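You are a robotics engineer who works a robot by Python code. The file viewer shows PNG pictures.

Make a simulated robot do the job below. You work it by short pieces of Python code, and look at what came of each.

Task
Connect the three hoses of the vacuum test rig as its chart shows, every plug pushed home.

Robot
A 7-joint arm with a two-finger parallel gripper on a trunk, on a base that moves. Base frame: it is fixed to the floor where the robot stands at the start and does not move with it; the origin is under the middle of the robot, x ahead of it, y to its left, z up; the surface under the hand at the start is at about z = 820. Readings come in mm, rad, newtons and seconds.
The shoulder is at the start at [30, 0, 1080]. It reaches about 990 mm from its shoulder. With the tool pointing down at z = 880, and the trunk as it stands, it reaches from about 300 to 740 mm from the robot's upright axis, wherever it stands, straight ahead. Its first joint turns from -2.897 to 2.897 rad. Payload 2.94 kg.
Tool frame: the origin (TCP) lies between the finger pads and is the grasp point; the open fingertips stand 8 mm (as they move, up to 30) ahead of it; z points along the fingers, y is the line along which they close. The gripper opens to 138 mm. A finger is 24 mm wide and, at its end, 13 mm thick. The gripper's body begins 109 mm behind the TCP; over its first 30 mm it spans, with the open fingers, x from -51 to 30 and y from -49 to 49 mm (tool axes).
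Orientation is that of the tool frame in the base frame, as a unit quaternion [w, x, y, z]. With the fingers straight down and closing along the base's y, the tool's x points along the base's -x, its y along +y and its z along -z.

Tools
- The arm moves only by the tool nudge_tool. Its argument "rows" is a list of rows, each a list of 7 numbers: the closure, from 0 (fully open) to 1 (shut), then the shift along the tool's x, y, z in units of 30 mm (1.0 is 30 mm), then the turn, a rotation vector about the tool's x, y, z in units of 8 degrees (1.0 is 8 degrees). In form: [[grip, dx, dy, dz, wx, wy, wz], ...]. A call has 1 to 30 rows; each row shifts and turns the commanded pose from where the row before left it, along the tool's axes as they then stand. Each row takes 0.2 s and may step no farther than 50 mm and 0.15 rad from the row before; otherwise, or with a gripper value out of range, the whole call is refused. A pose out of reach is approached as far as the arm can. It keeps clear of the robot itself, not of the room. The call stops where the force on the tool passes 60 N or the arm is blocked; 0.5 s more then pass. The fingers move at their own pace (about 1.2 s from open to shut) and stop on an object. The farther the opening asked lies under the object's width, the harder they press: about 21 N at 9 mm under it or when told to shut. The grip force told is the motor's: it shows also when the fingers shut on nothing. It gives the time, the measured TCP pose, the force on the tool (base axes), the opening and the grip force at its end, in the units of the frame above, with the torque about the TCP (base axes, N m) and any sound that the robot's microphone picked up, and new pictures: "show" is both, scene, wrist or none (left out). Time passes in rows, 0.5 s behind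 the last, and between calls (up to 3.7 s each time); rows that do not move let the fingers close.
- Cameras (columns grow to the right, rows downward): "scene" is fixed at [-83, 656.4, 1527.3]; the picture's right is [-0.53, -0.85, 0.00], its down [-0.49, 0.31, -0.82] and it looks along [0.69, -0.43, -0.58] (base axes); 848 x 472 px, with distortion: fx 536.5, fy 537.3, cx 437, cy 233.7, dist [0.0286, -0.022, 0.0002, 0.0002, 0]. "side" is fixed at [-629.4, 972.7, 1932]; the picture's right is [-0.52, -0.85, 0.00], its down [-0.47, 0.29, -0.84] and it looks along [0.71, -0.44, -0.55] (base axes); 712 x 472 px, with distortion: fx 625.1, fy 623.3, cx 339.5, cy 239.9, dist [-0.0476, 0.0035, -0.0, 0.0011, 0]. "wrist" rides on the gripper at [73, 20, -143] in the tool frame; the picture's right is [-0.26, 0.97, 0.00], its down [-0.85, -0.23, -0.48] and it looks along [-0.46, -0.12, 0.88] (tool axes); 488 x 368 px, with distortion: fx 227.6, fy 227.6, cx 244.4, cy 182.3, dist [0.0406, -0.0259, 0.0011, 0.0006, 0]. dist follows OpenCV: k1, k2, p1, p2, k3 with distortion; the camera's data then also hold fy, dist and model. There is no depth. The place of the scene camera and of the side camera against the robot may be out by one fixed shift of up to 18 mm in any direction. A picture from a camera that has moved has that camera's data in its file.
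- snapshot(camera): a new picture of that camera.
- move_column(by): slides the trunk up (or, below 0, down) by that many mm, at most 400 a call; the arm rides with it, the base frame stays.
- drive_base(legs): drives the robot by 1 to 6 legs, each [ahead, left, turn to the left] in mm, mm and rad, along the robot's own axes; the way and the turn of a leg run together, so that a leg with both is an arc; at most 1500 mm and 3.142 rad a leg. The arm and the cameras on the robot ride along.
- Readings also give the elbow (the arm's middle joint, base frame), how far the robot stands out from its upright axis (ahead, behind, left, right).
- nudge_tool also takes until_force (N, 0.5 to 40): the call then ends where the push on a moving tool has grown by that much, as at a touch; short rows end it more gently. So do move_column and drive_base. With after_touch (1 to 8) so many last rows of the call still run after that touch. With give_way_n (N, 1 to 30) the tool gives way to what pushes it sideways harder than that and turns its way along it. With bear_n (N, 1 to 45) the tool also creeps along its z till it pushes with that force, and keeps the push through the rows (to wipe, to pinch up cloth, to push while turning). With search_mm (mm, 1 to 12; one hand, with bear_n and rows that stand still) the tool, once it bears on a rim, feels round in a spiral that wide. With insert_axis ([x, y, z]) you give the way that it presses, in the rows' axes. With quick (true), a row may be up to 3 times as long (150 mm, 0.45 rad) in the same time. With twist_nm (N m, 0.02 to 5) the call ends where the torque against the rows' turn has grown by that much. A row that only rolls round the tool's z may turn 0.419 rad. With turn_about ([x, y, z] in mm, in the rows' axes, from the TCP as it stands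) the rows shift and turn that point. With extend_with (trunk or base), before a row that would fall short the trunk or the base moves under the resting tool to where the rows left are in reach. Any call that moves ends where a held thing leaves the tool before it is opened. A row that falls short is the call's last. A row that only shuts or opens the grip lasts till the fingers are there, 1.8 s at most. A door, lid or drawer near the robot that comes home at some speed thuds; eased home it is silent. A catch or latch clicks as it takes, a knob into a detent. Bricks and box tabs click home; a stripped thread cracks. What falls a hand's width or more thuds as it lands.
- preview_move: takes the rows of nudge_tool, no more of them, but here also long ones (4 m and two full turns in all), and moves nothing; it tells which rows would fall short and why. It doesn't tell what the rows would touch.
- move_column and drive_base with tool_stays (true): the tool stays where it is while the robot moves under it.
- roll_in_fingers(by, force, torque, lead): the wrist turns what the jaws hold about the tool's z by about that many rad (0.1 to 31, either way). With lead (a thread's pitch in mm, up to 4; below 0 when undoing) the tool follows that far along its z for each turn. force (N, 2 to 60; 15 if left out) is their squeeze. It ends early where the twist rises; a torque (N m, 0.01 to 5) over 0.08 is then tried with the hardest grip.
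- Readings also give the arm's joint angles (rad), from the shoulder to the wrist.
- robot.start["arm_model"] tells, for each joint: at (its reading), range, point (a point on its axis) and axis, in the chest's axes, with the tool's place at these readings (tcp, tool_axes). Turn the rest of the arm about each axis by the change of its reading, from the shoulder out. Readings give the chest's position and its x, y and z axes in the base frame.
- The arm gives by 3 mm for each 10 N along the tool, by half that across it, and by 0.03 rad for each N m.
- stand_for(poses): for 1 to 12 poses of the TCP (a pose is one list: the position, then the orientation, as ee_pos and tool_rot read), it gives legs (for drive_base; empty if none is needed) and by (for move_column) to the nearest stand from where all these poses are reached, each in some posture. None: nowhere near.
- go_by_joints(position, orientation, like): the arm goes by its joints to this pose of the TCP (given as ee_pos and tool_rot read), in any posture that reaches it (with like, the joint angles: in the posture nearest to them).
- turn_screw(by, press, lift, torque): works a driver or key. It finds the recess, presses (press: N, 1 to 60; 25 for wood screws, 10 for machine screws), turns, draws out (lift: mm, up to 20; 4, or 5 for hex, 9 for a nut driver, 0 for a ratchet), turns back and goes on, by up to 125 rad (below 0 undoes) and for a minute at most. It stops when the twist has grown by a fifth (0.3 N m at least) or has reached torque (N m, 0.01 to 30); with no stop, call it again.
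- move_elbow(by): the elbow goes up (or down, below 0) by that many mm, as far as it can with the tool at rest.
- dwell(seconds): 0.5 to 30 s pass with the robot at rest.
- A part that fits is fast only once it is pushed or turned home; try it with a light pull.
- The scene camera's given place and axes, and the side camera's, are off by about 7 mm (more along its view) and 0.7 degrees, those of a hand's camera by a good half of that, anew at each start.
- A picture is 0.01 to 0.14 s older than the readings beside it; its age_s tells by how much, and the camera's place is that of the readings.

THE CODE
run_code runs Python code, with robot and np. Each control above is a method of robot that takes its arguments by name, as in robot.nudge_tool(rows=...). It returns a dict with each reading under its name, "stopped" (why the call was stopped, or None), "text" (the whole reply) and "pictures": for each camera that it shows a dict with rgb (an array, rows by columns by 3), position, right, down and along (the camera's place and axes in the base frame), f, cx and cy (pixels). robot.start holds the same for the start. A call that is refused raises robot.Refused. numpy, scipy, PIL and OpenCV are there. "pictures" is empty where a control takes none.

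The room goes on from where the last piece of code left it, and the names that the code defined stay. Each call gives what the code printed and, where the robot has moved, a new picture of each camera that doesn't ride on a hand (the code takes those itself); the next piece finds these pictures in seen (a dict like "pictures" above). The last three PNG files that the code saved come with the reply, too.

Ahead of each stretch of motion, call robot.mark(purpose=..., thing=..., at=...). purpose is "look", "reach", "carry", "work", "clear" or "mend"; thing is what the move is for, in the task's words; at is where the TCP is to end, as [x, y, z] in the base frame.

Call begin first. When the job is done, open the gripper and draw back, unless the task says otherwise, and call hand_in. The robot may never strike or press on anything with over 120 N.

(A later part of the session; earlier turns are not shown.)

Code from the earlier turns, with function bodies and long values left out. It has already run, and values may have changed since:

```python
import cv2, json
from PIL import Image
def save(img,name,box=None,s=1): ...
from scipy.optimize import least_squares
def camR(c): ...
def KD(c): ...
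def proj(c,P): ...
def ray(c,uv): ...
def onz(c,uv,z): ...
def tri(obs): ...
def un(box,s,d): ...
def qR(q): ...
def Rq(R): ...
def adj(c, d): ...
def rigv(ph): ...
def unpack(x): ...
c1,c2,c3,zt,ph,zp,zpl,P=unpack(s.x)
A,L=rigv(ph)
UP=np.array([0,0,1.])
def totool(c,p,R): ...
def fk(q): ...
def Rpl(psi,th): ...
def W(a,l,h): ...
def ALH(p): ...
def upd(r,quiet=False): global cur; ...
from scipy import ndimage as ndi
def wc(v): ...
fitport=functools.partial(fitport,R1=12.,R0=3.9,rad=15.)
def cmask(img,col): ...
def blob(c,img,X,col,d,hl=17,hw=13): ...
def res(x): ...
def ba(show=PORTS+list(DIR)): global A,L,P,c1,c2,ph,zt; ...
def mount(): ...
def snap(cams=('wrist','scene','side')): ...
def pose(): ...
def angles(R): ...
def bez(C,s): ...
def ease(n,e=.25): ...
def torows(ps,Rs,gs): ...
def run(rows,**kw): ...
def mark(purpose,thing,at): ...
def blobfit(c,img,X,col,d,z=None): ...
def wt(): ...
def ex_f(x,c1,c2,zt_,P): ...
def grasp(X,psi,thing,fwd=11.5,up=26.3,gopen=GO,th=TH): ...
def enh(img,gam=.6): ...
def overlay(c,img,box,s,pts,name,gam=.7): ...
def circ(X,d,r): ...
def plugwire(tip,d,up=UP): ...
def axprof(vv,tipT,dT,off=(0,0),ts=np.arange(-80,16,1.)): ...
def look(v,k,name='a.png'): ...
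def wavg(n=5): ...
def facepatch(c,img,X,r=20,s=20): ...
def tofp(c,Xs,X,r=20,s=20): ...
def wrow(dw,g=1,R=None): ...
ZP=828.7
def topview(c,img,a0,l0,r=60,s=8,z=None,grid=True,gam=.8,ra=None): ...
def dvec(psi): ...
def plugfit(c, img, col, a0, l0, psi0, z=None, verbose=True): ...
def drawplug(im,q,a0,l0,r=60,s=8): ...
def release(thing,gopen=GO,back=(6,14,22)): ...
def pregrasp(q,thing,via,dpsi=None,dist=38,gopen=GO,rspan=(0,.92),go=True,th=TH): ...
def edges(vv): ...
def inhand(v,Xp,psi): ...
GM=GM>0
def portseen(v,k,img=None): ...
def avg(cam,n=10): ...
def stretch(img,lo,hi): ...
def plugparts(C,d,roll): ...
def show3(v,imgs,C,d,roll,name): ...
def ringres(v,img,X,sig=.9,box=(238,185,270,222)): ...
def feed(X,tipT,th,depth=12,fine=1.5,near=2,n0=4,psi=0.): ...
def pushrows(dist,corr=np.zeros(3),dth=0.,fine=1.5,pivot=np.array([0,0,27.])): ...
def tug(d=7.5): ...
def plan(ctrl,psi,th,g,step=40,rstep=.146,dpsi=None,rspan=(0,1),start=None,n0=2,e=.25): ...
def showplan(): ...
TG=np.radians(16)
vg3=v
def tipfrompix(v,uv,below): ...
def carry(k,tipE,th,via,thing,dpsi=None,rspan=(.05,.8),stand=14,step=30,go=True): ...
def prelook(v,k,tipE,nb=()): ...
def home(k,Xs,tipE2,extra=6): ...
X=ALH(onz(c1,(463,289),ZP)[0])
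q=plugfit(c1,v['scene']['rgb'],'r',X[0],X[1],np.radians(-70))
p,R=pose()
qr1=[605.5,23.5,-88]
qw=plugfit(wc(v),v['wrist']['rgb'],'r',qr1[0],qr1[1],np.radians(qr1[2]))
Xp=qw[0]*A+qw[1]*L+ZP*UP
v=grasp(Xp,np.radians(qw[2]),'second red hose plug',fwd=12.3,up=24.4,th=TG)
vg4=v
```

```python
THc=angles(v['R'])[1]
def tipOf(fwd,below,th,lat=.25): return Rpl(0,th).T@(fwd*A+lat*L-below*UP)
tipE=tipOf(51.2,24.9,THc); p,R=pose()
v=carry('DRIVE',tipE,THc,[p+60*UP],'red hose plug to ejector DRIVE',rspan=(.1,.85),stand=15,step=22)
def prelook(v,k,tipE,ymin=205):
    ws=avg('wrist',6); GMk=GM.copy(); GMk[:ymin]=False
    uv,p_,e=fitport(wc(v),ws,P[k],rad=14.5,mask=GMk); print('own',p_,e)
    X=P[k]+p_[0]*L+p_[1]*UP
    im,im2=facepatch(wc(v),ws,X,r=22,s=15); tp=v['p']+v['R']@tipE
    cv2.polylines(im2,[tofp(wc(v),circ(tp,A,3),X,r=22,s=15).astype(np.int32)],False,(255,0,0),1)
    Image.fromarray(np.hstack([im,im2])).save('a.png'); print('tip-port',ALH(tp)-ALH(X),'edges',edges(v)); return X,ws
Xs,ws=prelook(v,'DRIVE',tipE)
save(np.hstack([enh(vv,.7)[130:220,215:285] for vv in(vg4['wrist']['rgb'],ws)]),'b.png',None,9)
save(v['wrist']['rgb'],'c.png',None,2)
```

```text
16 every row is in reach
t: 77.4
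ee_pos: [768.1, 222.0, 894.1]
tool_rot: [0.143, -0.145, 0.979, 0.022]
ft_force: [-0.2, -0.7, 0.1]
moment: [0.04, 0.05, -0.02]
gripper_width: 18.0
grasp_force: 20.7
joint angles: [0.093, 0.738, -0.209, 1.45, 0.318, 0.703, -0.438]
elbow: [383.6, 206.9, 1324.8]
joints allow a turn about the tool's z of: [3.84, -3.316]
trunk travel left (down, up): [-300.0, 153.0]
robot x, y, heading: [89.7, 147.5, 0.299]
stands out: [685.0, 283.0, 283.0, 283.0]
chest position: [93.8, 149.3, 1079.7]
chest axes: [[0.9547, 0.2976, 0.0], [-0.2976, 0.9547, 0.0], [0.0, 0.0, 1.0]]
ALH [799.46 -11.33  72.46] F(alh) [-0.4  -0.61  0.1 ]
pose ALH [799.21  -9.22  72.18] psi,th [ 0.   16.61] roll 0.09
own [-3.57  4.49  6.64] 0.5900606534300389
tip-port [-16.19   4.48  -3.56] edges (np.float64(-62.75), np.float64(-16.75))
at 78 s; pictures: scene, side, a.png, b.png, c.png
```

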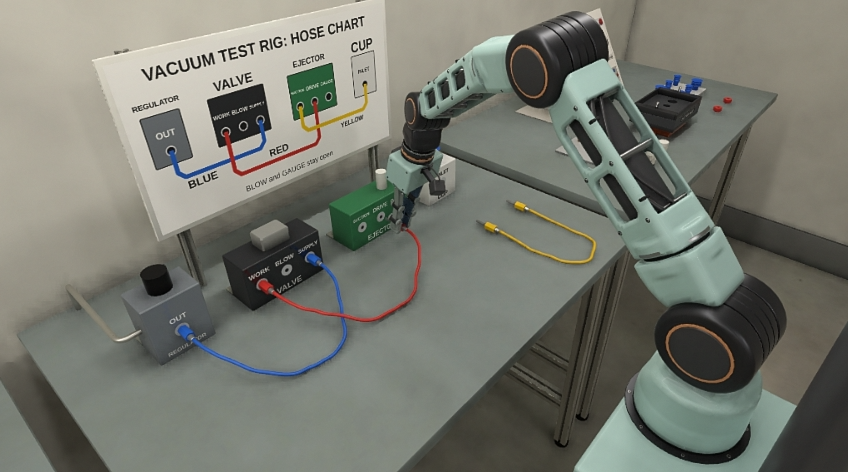

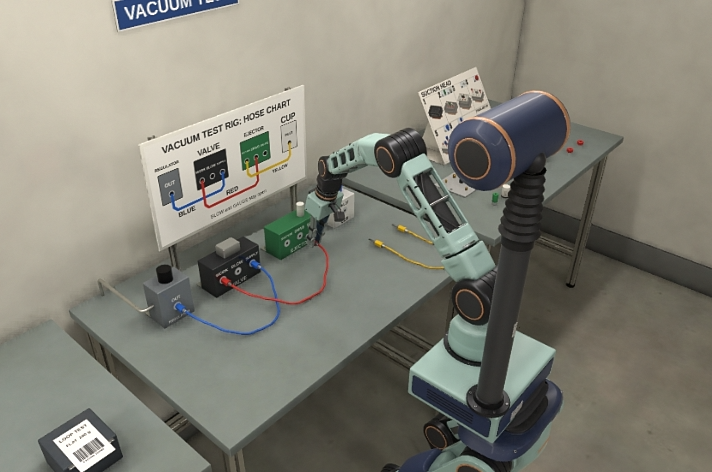

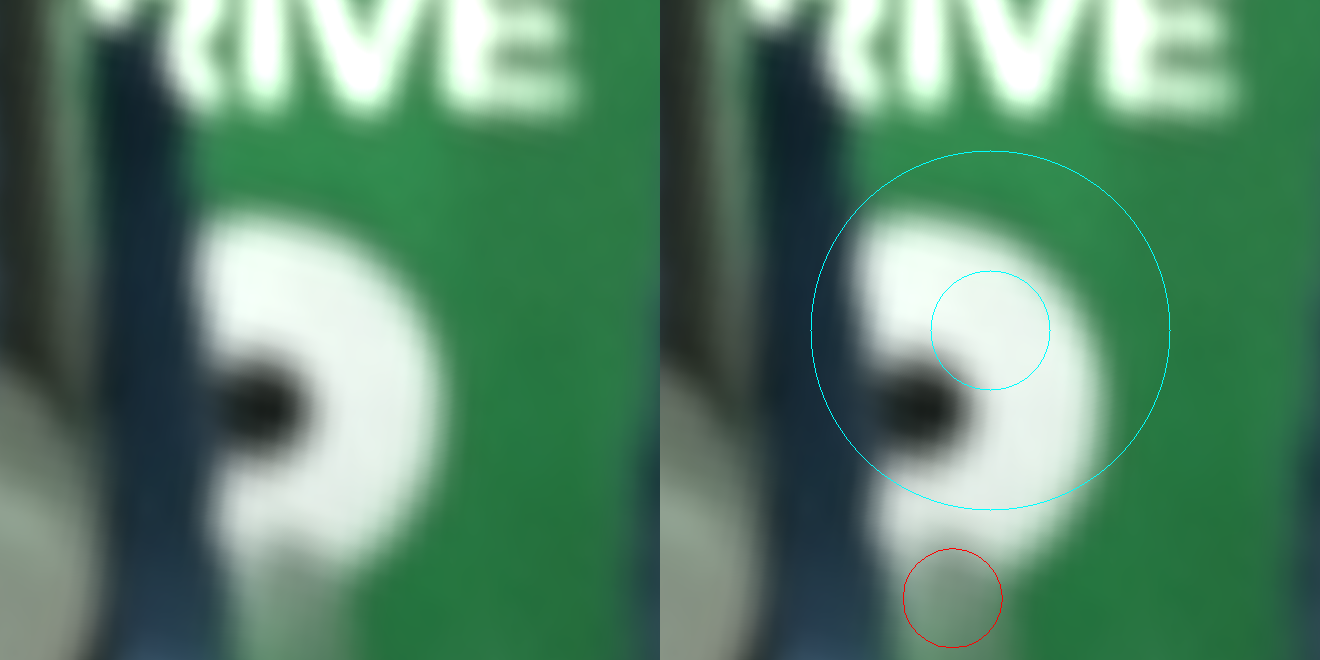

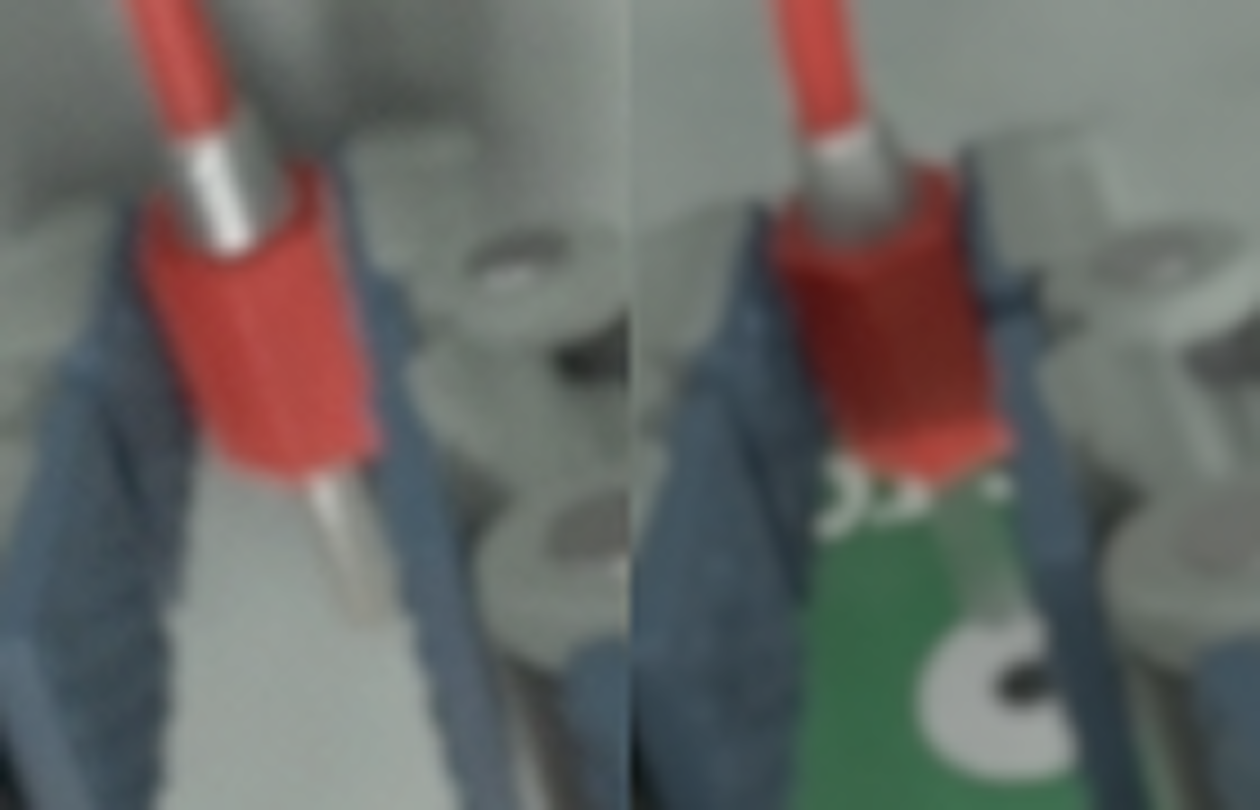

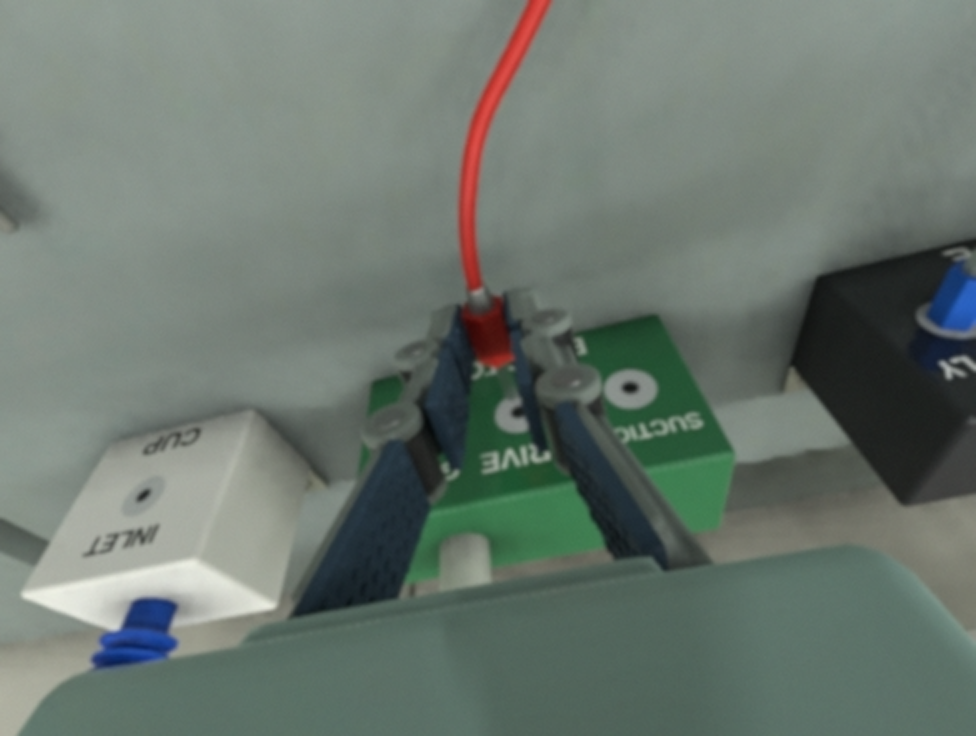

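```python
def fitport(c,img,X,rad=15.,R1=12.,R0=3.9,mask=None,rng=(-3,-1.5,0,1.5,3)):
    g=img.astype(float).mean(2)
    ext=proj(c,[X+rad*1.6*(np.cos(t)*L+np.sin(t)*UP) for t in np.linspace(0,6.28,16)])
    x0,y0=np.floor(ext.min(0)-4).astype(int); x1,y1=np.ceil(ext.max(0)+5).astype(int)
    x0=max(x0,0);y0=max(y0,0);x1=min(x1,g.shape[1]);y1=min(y1,g.shape[0])
    S=5; U,V=np.meshgrid(x0+(np.arange((x1-x0)*S)+.5)/S-.5,y0+(np.arange((y1-y0)*S)+.5)/S-.5); d=ray(c,np.c_[U.ravel(),V.ravel()])
    Q=c['position']+d*(((X-c['position'])@A)/(d@A))[:,None]-X
    ql=(Q@L).reshape(U.shape); qz=Q[:,2].reshape(U.shape); sub=g[y0:y1,x0:x1]
    dn=lambda m: m.reshape(y1-y0,S,x1-x0,S).mean((1,3)); mk=True if mask is None else mask[y0:y1,x0:x1]
    def mod(p,m):
        r=np.hypot(ql-p[0],qz-p[1])
        a1=dn(ndi.gaussian_filter(np.clip((R1-r)/.6+.5,0,1),.9*S)); a0=dn(ndi.gaussian_filter(np.clip((R0-r)/.6+.5,0,1),.9*S))
        M=np.c_[np.ones(m.sum()),a1[m],a0[m]]; co=np.linalg.lstsq(M,sub[m],rcond=None)[0]; return M@co-sub[m]
    sel=lambda p:(np.hypot(dn(ql)-p[0],dn(qz)-p[1])<rad)&mk
    p=min(([a,b] for a in rng for b in rng),key=lambda p:mod(p,sel(p)).std()/sub[sel(p)].std())
    for it in range(2):
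        m=sel(p); o=least_squares(lambda q:mod(q-10,m),np.array(p,float)+10,diff_step=1e-3); p=o.x-10
    return proj(c,X+p[0]*L+p[1]*UP)[0],p,o.fun.std()/sub[m].std()
Xs,ws=prelook(v,'DRIVE',tipE,ymin=202)
for k in('SUCTION','INLET'): print(k,fitport(wc(v),ws,P[k],rad=14)[1:])
if np.linalg.norm(ALH(Xs)-ALH(P['DRIVE'])-[0,.96,-.7])<.8:
    mark('work','red hose plug into ejector DRIVE',Xs+30*A-Rpl(0,THc)@tipE)
    v=run(feed(Xs,tipE,THc,depth=11),until_force=6)
    print('tip',ALH(v['p']+v['R']@tipE)-ALH(Xs),edges(v)); look(v,'DRIVE','b.png')
```

```text
own [ 1.34 -0.56] 0.16389042168862034
tip-port [-16.19  -0.44   1.49] edges (np.float64(-62.75), np.float64(-16.75))
SUCTION (array([ 1.22, -0.48]), np.float64(0.21945590633351914))
INLET (array([ 0.96, -0.64]), np.float64(0.1132049546447525))
t: 80.7
ee_pos: [793.0, 231.3, 894.1]
tool_rot: [0.134, -0.147, 0.98, 0.02]
ft_force: [-4.5, -3.0, 0.7]
moment: [-0.05, 0.0, -0.15]
gripper_width: 18.0
grasp_force: 21.1
joint angles: [0.086, 0.819, -0.218, 1.297, 0.304, 0.792, -0.398]
elbow: [405.2, 214.4, 1300.2]
joints allow a turn about the tool's z of: [3.84, -3.316]
trunk travel left (down, up): [-300.0, 153.0]
robot x, y, heading: [89.7, 147.5, 0.299]
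stands out: [710.0, 283.0, 283.0, 283.0]
chest position: [93.4, 149.1, 1079.7]
chest axes: [[0.9547, 0.2976, 0.0005], [-0.2976, 0.9547, 0.0001], [-0.0005, -0.0003, 1.0]]
ALH [825.99  -9.68  72.46] F(alh) [-5.18 -1.56  0.7 ]
pose ALH [824.97  -9.46  71.38] psi,th [ 0.09 15.52] roll 0.01
tip [ 9.1  -0.63 -0.28] (np.float64(-63.0), np.float64(-16.5))
at 81 s; pictures: scene, side, a.png, b.png
```

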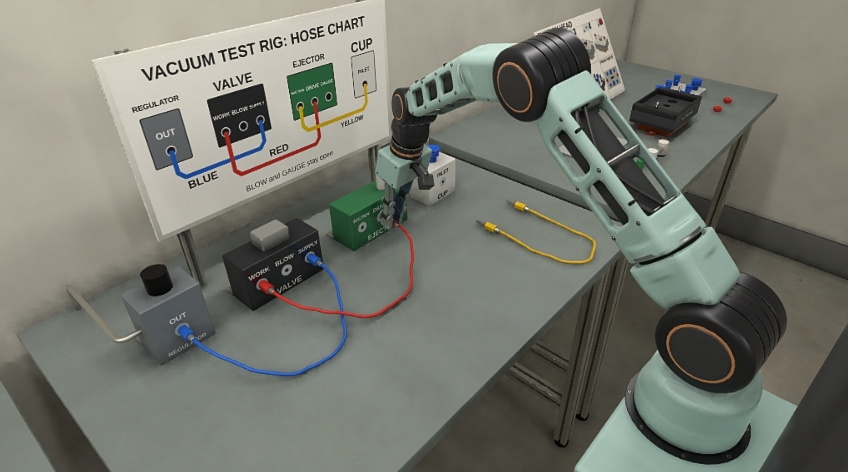

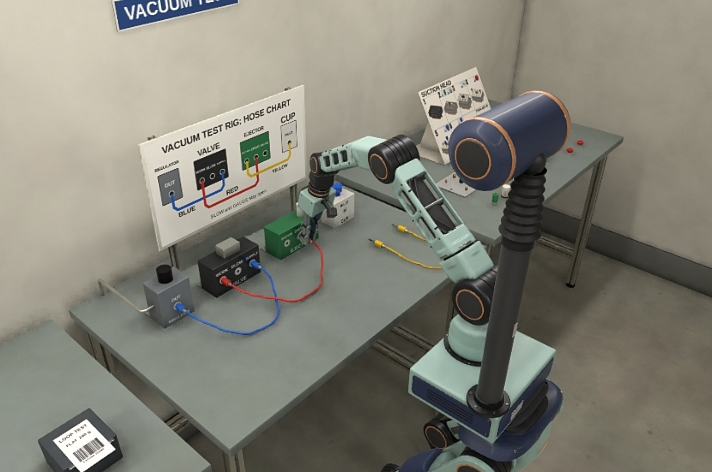

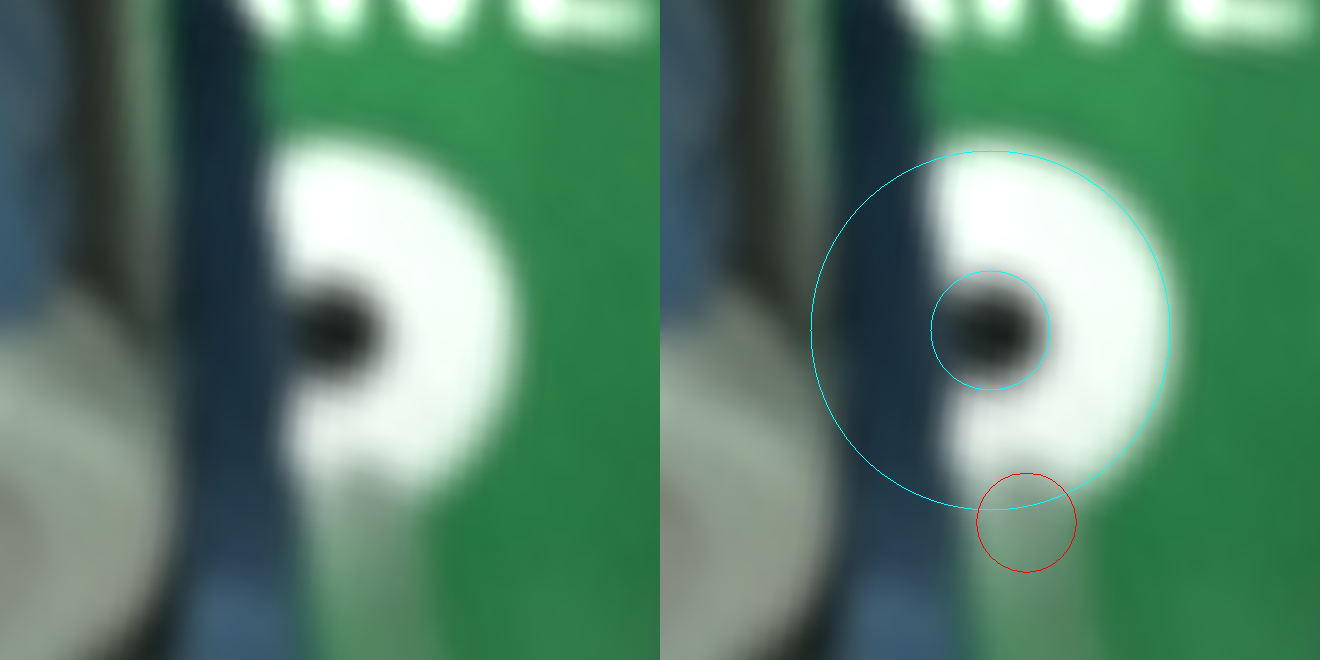

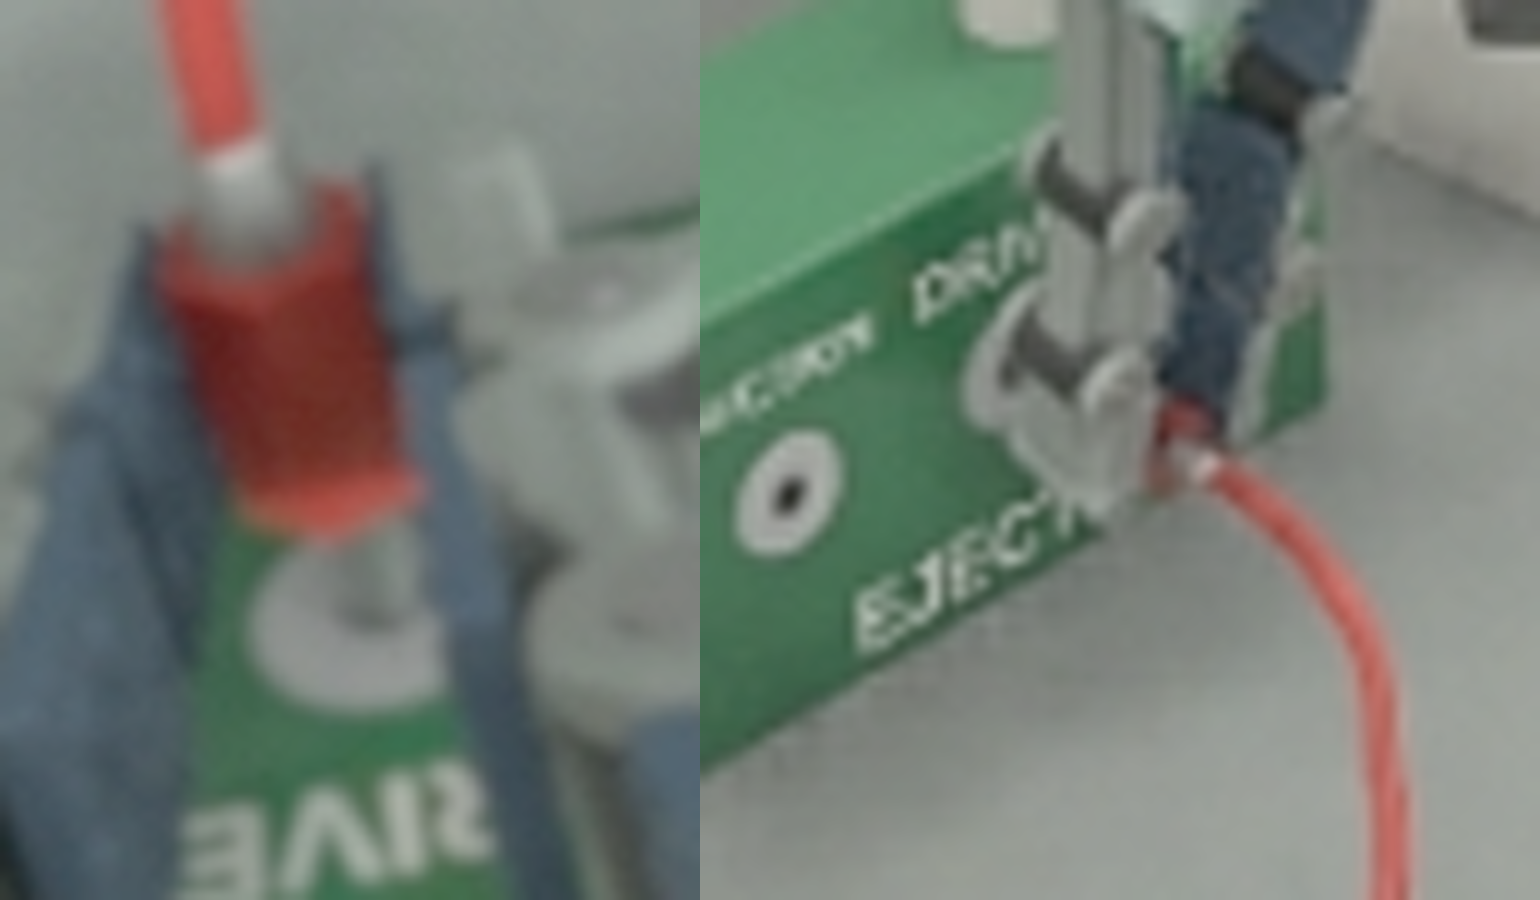

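```python
v=home('DRIVE',Xs,tipE,extra=4.5)
```

```text
t: 84.6
ee_pos: [809.9, 237.2, 893.8]
tool_rot: [0.13, -0.147, 0.98, 0.022]
ft_force: [-4.5, -2.1, 1.2]
moment: [-0.05, 0.01, -0.04]
gripper_width: 18.0
grasp_force: 21.0
joint angles: [0.091, 0.873, -0.216, 1.192, 0.3, 0.845, -0.379]
elbow: [414.9, 212.0, 1286.2]
joints allow a turn about the tool's z of: [3.665, -3.142]
trunk travel left (down, up): [-301.0, 153.0]
robot x, y, heading: [89.9, 147.5, 0.299]
stands out: [728.0, 283.0, 283.0, 283.0]
chest position: [93.5, 149.2, 1079.7]
chest axes: [[0.9547, 0.2976, 0.0006], [-0.2976, 0.9547, 0.0], [-0.0006, -0.0002, 1.0]]
heard: snap
stopped in row 15: the force on the tool changed by as much as was asked; the commanded pose now lies on the row's line, as far along as the tool got
ALH [843.87  -8.96  72.16] F(alh) [-4.92 -0.7   1.2 ]
pose ALH [843.13  -8.78  72.11] psi,th [ 0.19 15.23] roll 0.13
tip [27.13  0.19  0.2 ] (np.float64(-63.0), np.float64(-16.75)) SNAP
t: 85.6
ee_pos: [809.5, 237.3, 893.4]
tool_rot: [0.137, -0.148, 0.979, 0.018]
ft_force: [4.5, 0.1, 1.0]
mean force: [4.23, 0.1, 0.56]
moment: [-0.01, -0.05, -0.09]
gripper_width: 18.0
grasp_force: 21.2
joint angles: [0.086, 0.862, -0.218, 1.218, 0.298, 0.817, -0.38]
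elbow: [415.5, 212.5, 1292.1]
joints allow a turn about the tool's z of: [3.665, -3.316]
trunk travel left (down, up): [-301.0, 153.0]
robot x, y, heading: [89.8, 147.5, 0.299]
stands out: [728.0, 283.0, 283.0, 283.0]
chest position: [94.1, 149.3, 1079.7]
chest axes: [[0.9547, 0.2976, -0.0003], [-0.2976, 0.9547, 0.0001], [0.0003, 0.0, 1.0]]
ALH [843.52  -8.75  71.76] F(alh) [ 4.33 -1.21  1.  ]
pose ALH [843.47  -8.09  72.22] psi,th [ 0.05 15.92] roll -0.27
moved [0.34 0.68 0.11] mean force along a 4.075753727227516
at 86 s; pictures: scene, side, a.png, b.png
```

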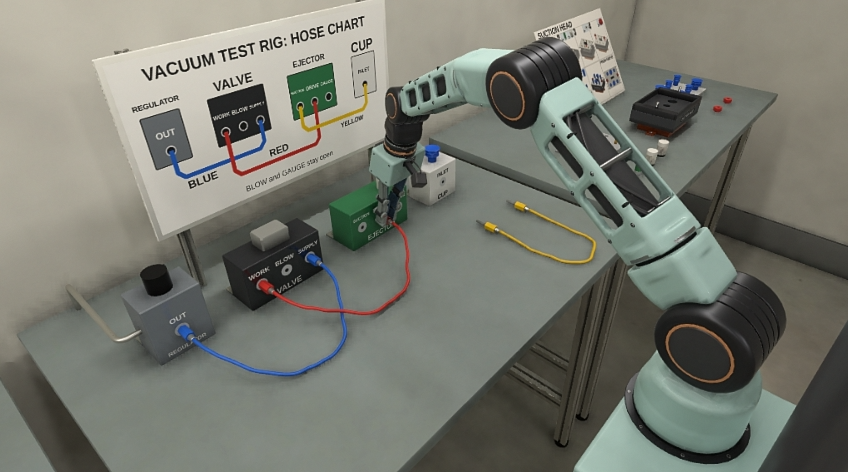

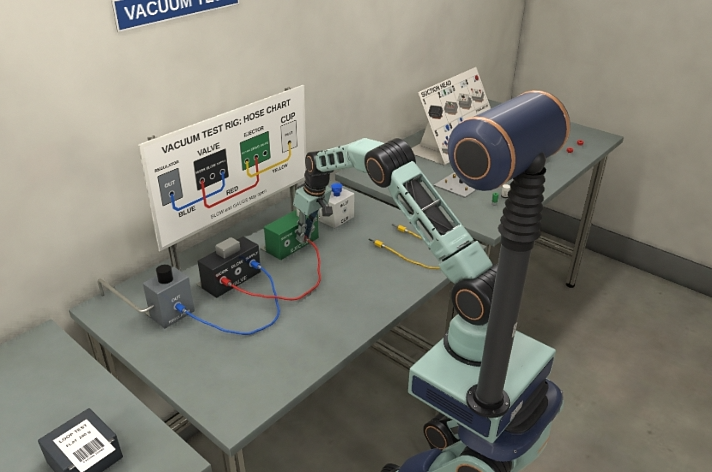

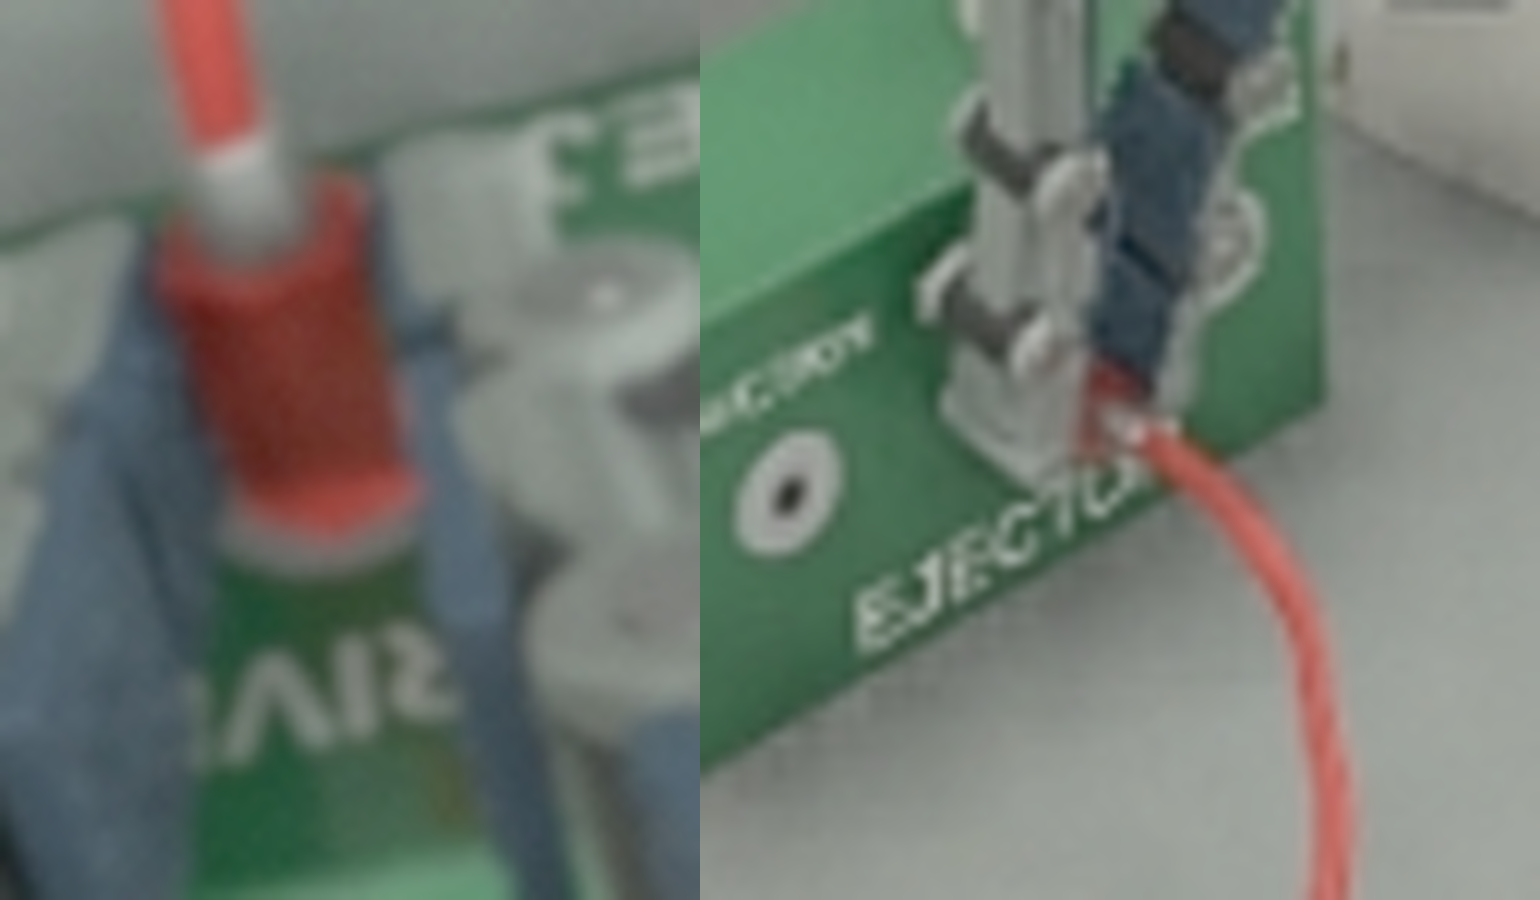

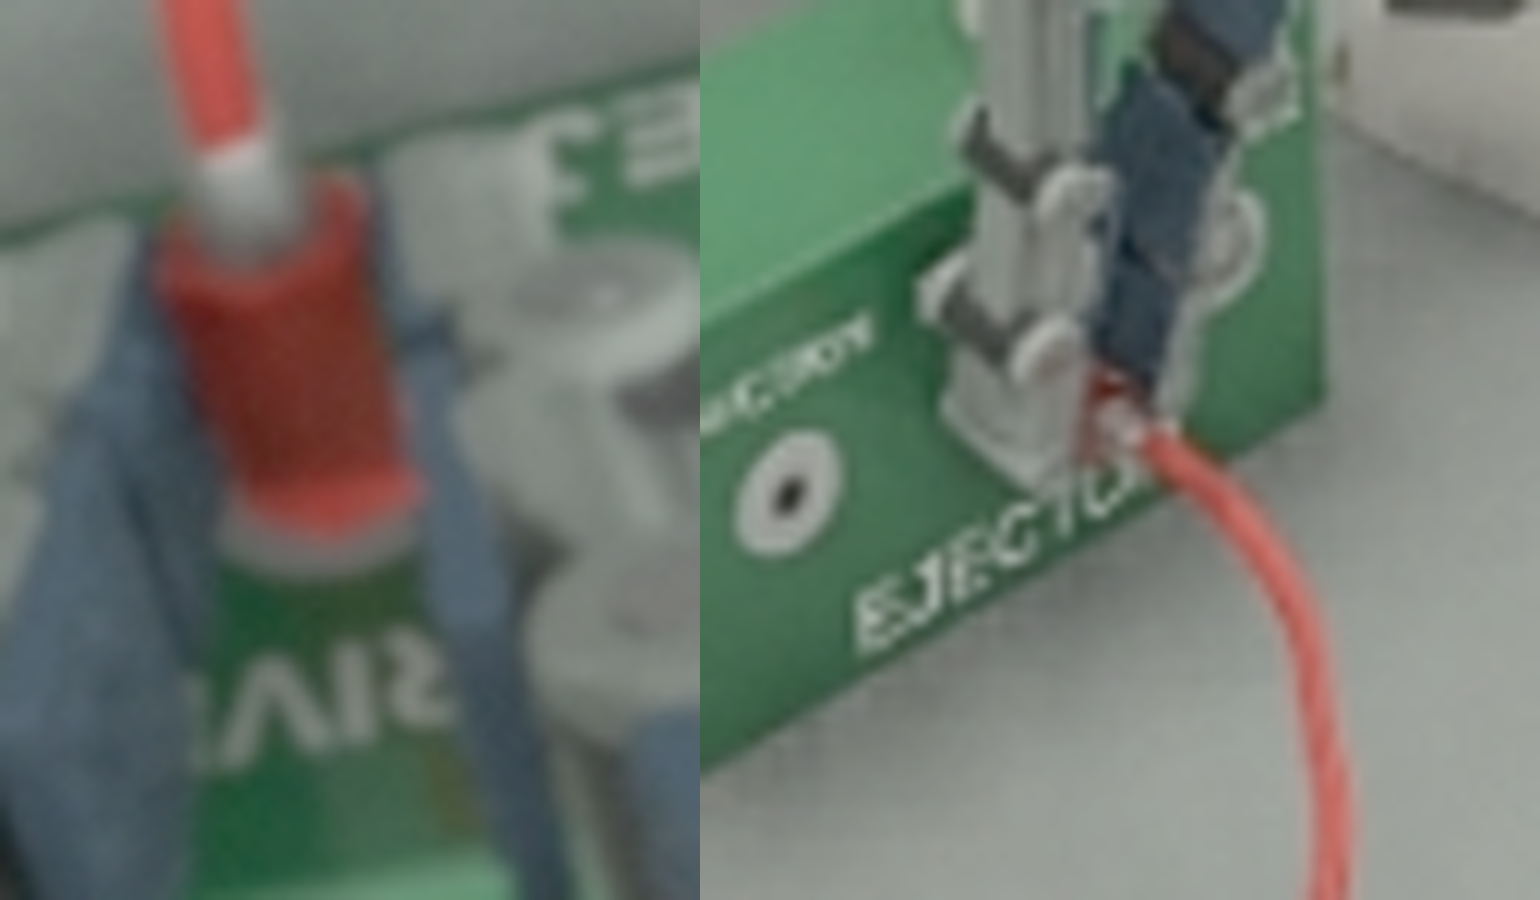

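```python
v=release('red hose plug in ejector DRIVE')
save(enh(v['wrist']['rgb']),'a.png',(190,100,310,220),6)
q=plugfit(c1,v['scene']['rgb'],'y',692,-186,0.)
p,R=pose(); qy1=[692.,-186.5,0.]
v=pregrasp(qy1,'yellow hose plug',[p-R[:,2]*25-30*A-25*L],th=TG)
save(v['wrist']['rgb'],'b.png',None,2)
qw=plugfit(wc(v),v['wrist']['rgb'],'y',qy1[0],qy1[1],0.)
Image.fromarray(drawplug(topview(wc(v),v['wrist']['rgb'],qw[0],qw[1],s=6),qw,qw[0],qw[1],s=6)).save('c.png')
```

```text
t: 87.3
ee_pos: [791.2, 232.5, 932.5]
tool_rot: [0.138, -0.148, 0.979, 0.018]
ft_force: [0.4, 0.7, -0.7]
moment: [0.02, 0.03, 0.0]
gripper_width: 40.7
grasp_force: 0.0
joint angles: [0.077, 0.763, -0.227, 1.285, 0.283, 0.85, -0.377]
elbow: [389.3, 211.9, 1316.7]
joints allow a turn about the tool's z of: [3.84, -3.316]
trunk travel left (down, up): [-301.0, 153.0]
robot x, y, heading: [89.7, 147.5, 0.299]
stands out: [710.0, 283.0, 283.0, 283.0]
chest position: [94.0, 149.3, 1079.7]
chest axes: [[0.9547, 0.2976, -0.0003], [-0.2976, 0.9547, 0.0], [0.0003, 0.0001, 1.0]]
ALH [824.61  -8.01 110.86] F(alh) [ 0.59  0.55 -0.7 ]
pose ALH [825.14  -8.14 109.05] psi,th [ 0.1  15.94] roll -0.36
y a,l,psi [ 694.04 -187.27   -0.96] err 9.1
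9 every row is in reach
t: 89.6
ee_pos: [694.1, 12.5, 893.1]
tool_rot: [0.134, -0.147, 0.98, 0.02]
ft_force: [0.0, 0.0, -0.4]
moment: [0.02, 0.0, 0.0]
gripper_width: 40.7
grasp_force: 0.0
joint angles: [0.52, 0.628, -0.143, 1.642, 0.393, 0.688, -0.904]
elbow: [354.3, 103.1, 1354.3]
joints allow a turn about the tool's z of: [4.363, -3.142]
trunk travel left (down, up): [-301.0, 153.0]
robot x, y, heading: [89.7, 147.5, 0.299]
stands out: [552.0, 283.0, 283.0, 364.0]
chest position: [93.7, 149.2, 1079.7]
chest axes: [[0.9547, 0.2976, 0.0001], [-0.2976, 0.9547, 0.0], [-0.0001, -0.0001, 1.0]]
ALH [ 667.65 -190.19   71.46] F(alh) [ 0.   0.  -0.4]
pose ALH [ 669.03 -190.45   70.6 ] psi,th [ 0.05 15.73] roll 0.17
y a,l,psi [ 693.18 -186.71   -0.41] err 71.6
at 90 s; pictures: scene, side, a.png, b.png, c.png
```

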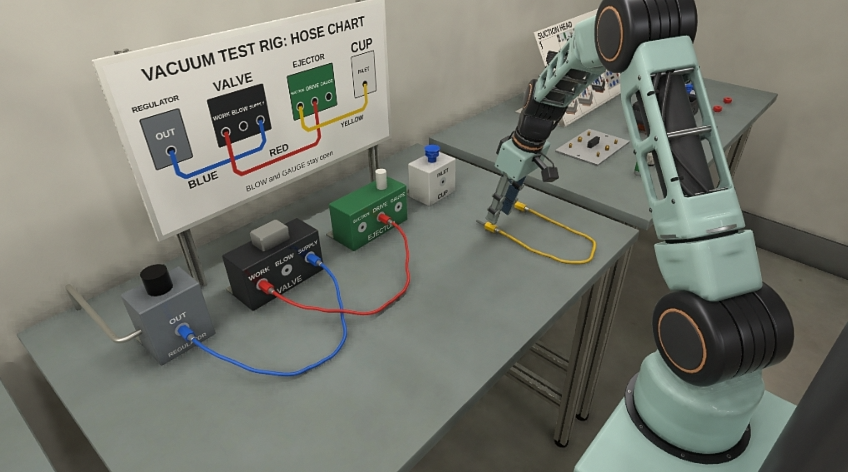

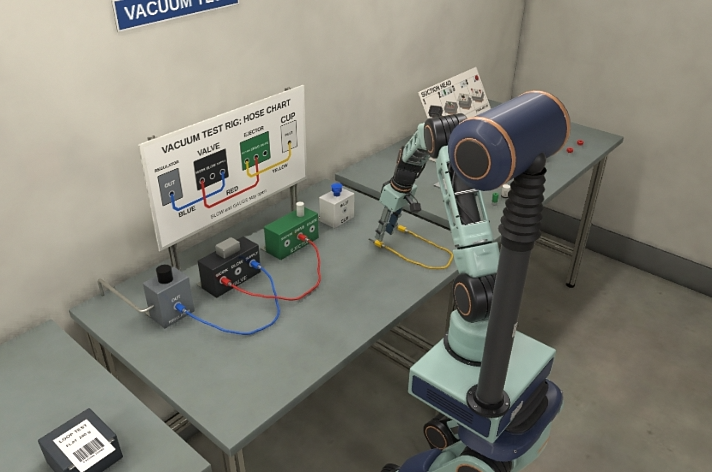

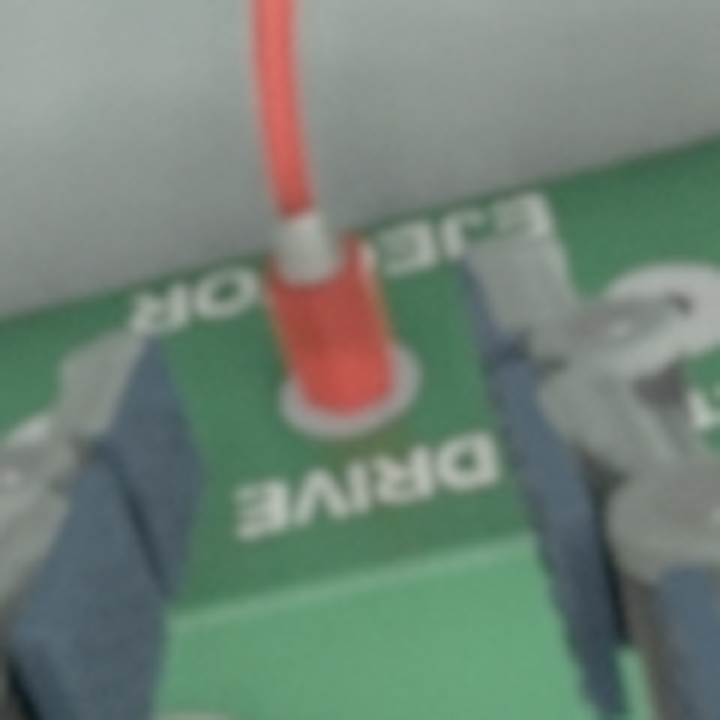

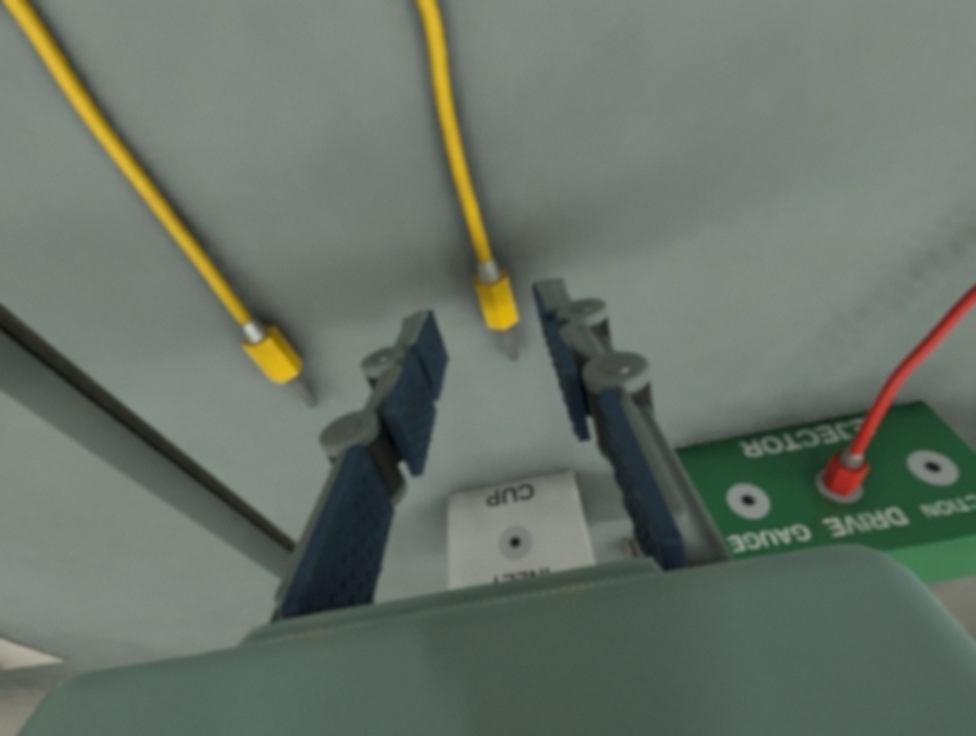

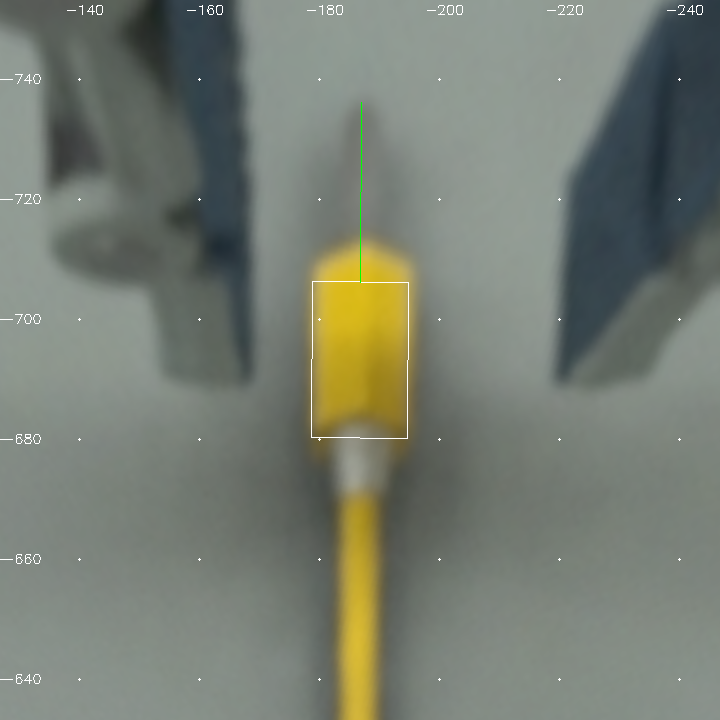

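```python
for k in('INLET','GAUGE','SUCTION'): print(k,fitport(wc(v),v['wrist']['rgb'],P[k],rad=14)[1:])
Xp=qw[0]*A+qw[1]*L+ZP*UP
v=grasp(Xp,np.radians(-.2),'yellow hose plug',fwd=12.3,up=23.9,th=TG); vg5=v
print(edges(v),edges(vg4)); save(np.hstack([enh(vv['wrist']['rgb'],.7)[130:220,215:285] for vv in(vg4,v)]),'a.png',None,9)
```

```text
INLET (array([1.04, 0.84]), np.float64(0.11477316967488291))
GAUGE (array([-0.2 ,  0.52]), np.float64(0.1224993095647204))
SUCTION (array([-0.99,  0.62]), np.float64(0.1371704557112712))
target [ 680.88 -186.66   30.96] 5
t: 91.4
ee_pos: [705.2, 21.9, 853.4]
tool_rot: [0.137, -0.144, 0.98, 0.021]
ft_force: [-0.3, -0.4, -0.1]
mean force: [0.03, -0.04, 0.04]
moment: [-0.01, 0.01, -0.03]
gripper_width: 18.1
grasp_force: 20.9
joint angles: [0.518, 0.709, -0.119, 1.632, 0.412, 0.611, -0.908]
elbow: [375.1, 101.2, 1333.8]
joints allow a turn about the tool's z of: [4.363, -3.142]
trunk travel left (down, up): [-301.0, 153.0]
robot x, y, heading: [89.7, 147.5, 0.299]
stands out: [565.0, 283.0, 283.0, 358.0]
chest position: [93.8, 149.3, 1079.7]
chest axes: [[0.9547, 0.2976, 0.0], [-0.2976, 0.9547, 0.0], [0.0, 0.0, 1.0]]
ALH [ 681.01 -184.43   31.76] F(alh) [-0.4 -0.3 -0.1]
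pose ALH [ 682.43 -184.79   30.88] psi,th [-0.18 15.93] roll 0.2
(np.float64(-63.0), np.float64(-17.0)) (np.float64(-63.0), np.float64(-18.25))
at 91 s; pictures: scene, side, a.png
```

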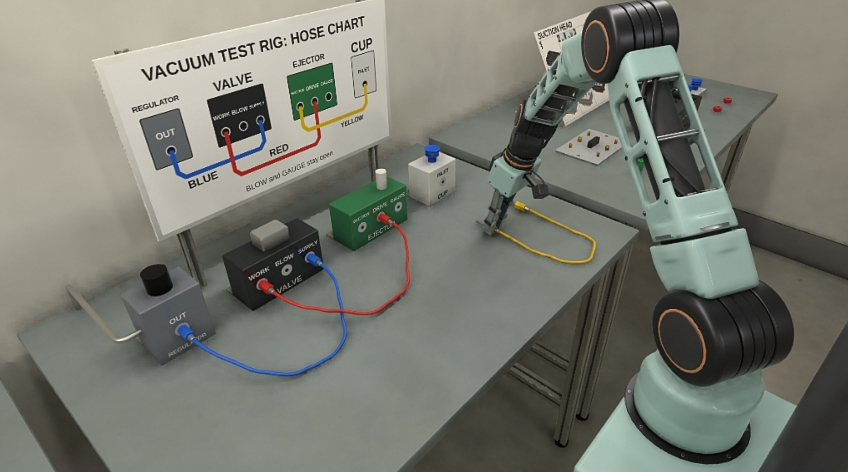

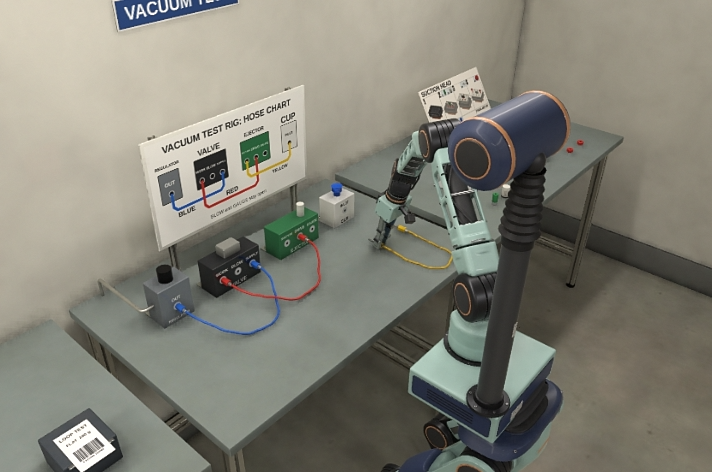

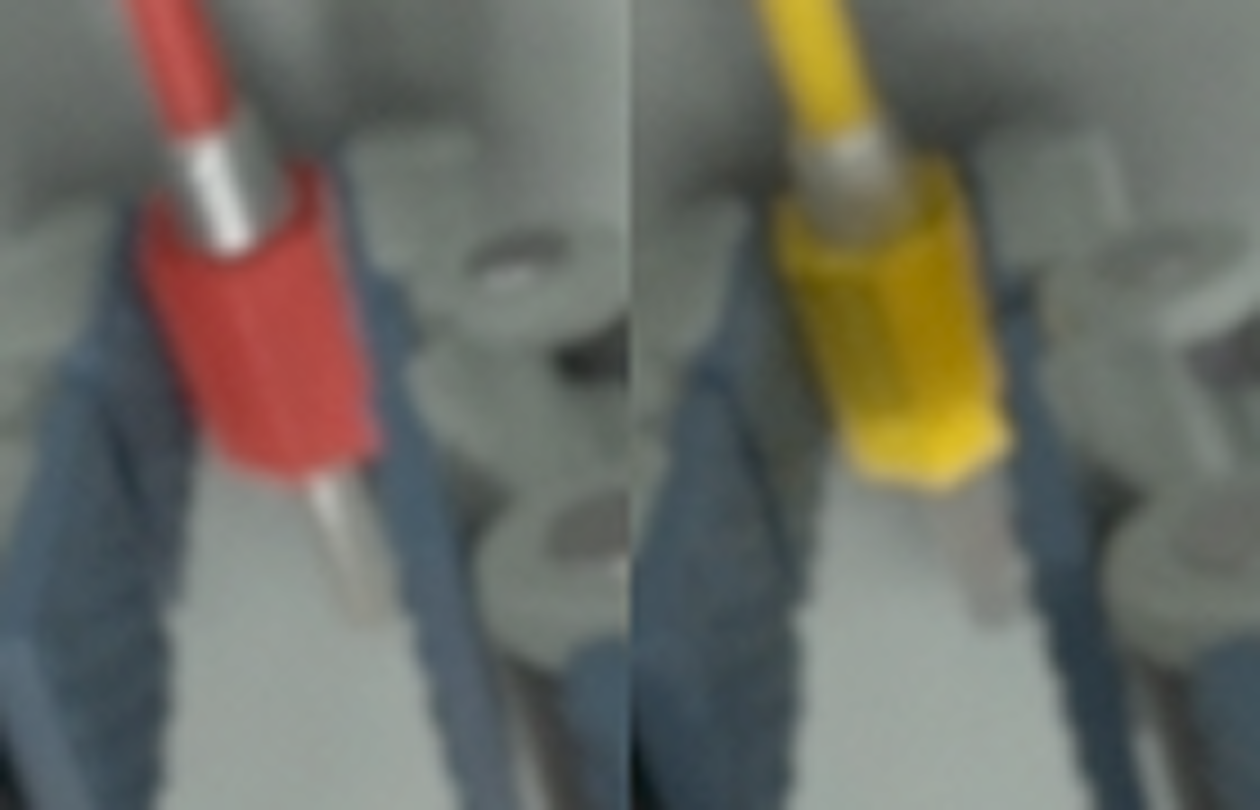

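```python
THc=angles(v['R'])[1]; tipE=tipOf(52.2,25.3,THc); p,R=pose()
rows=carry('SUCTION',tipE,THc,[W(690,-186,150),W(740,-60,200),W(765,55,170)],'yellow hose plug to ejector SUCTION',stand=15,step=28,go=False); showplan()
```

```text
17 every row is in reach
[ 682. -185.   31.] [-0. 16.]
[ 683. -185.   37.] [-0. 16.]
[ 684. -184.   49.] [-0. 16.]
[ 687. -180.   67.] [-0. 16.]
[ 691. -171.   88.] [-0. 16.]
[ 698. -156.  110.] [-0. 16.]
[ 706. -136.  128.] [-0. 16.]
[ 714. -113.  142.] [-0. 16.]
[723. -88. 150.] [-0. 16.]
[732. -61. 154.] [-0. 16.]
[740. -35. 152.] [-0. 16.]
[748.  -9. 145.] [-0. 16.]
[756.  14. 131.] [-0. 16.]
[764.  32. 111.] [-0. 16.]
[772.  42.  92.] [-0. 16.]
[783.  45.  78.] [-0. 16.]
[794.  45.  73.] [-0. 16.]
[800.  45.  72.] [-0. 16.]
at 91 s; pictures: scene, side
```

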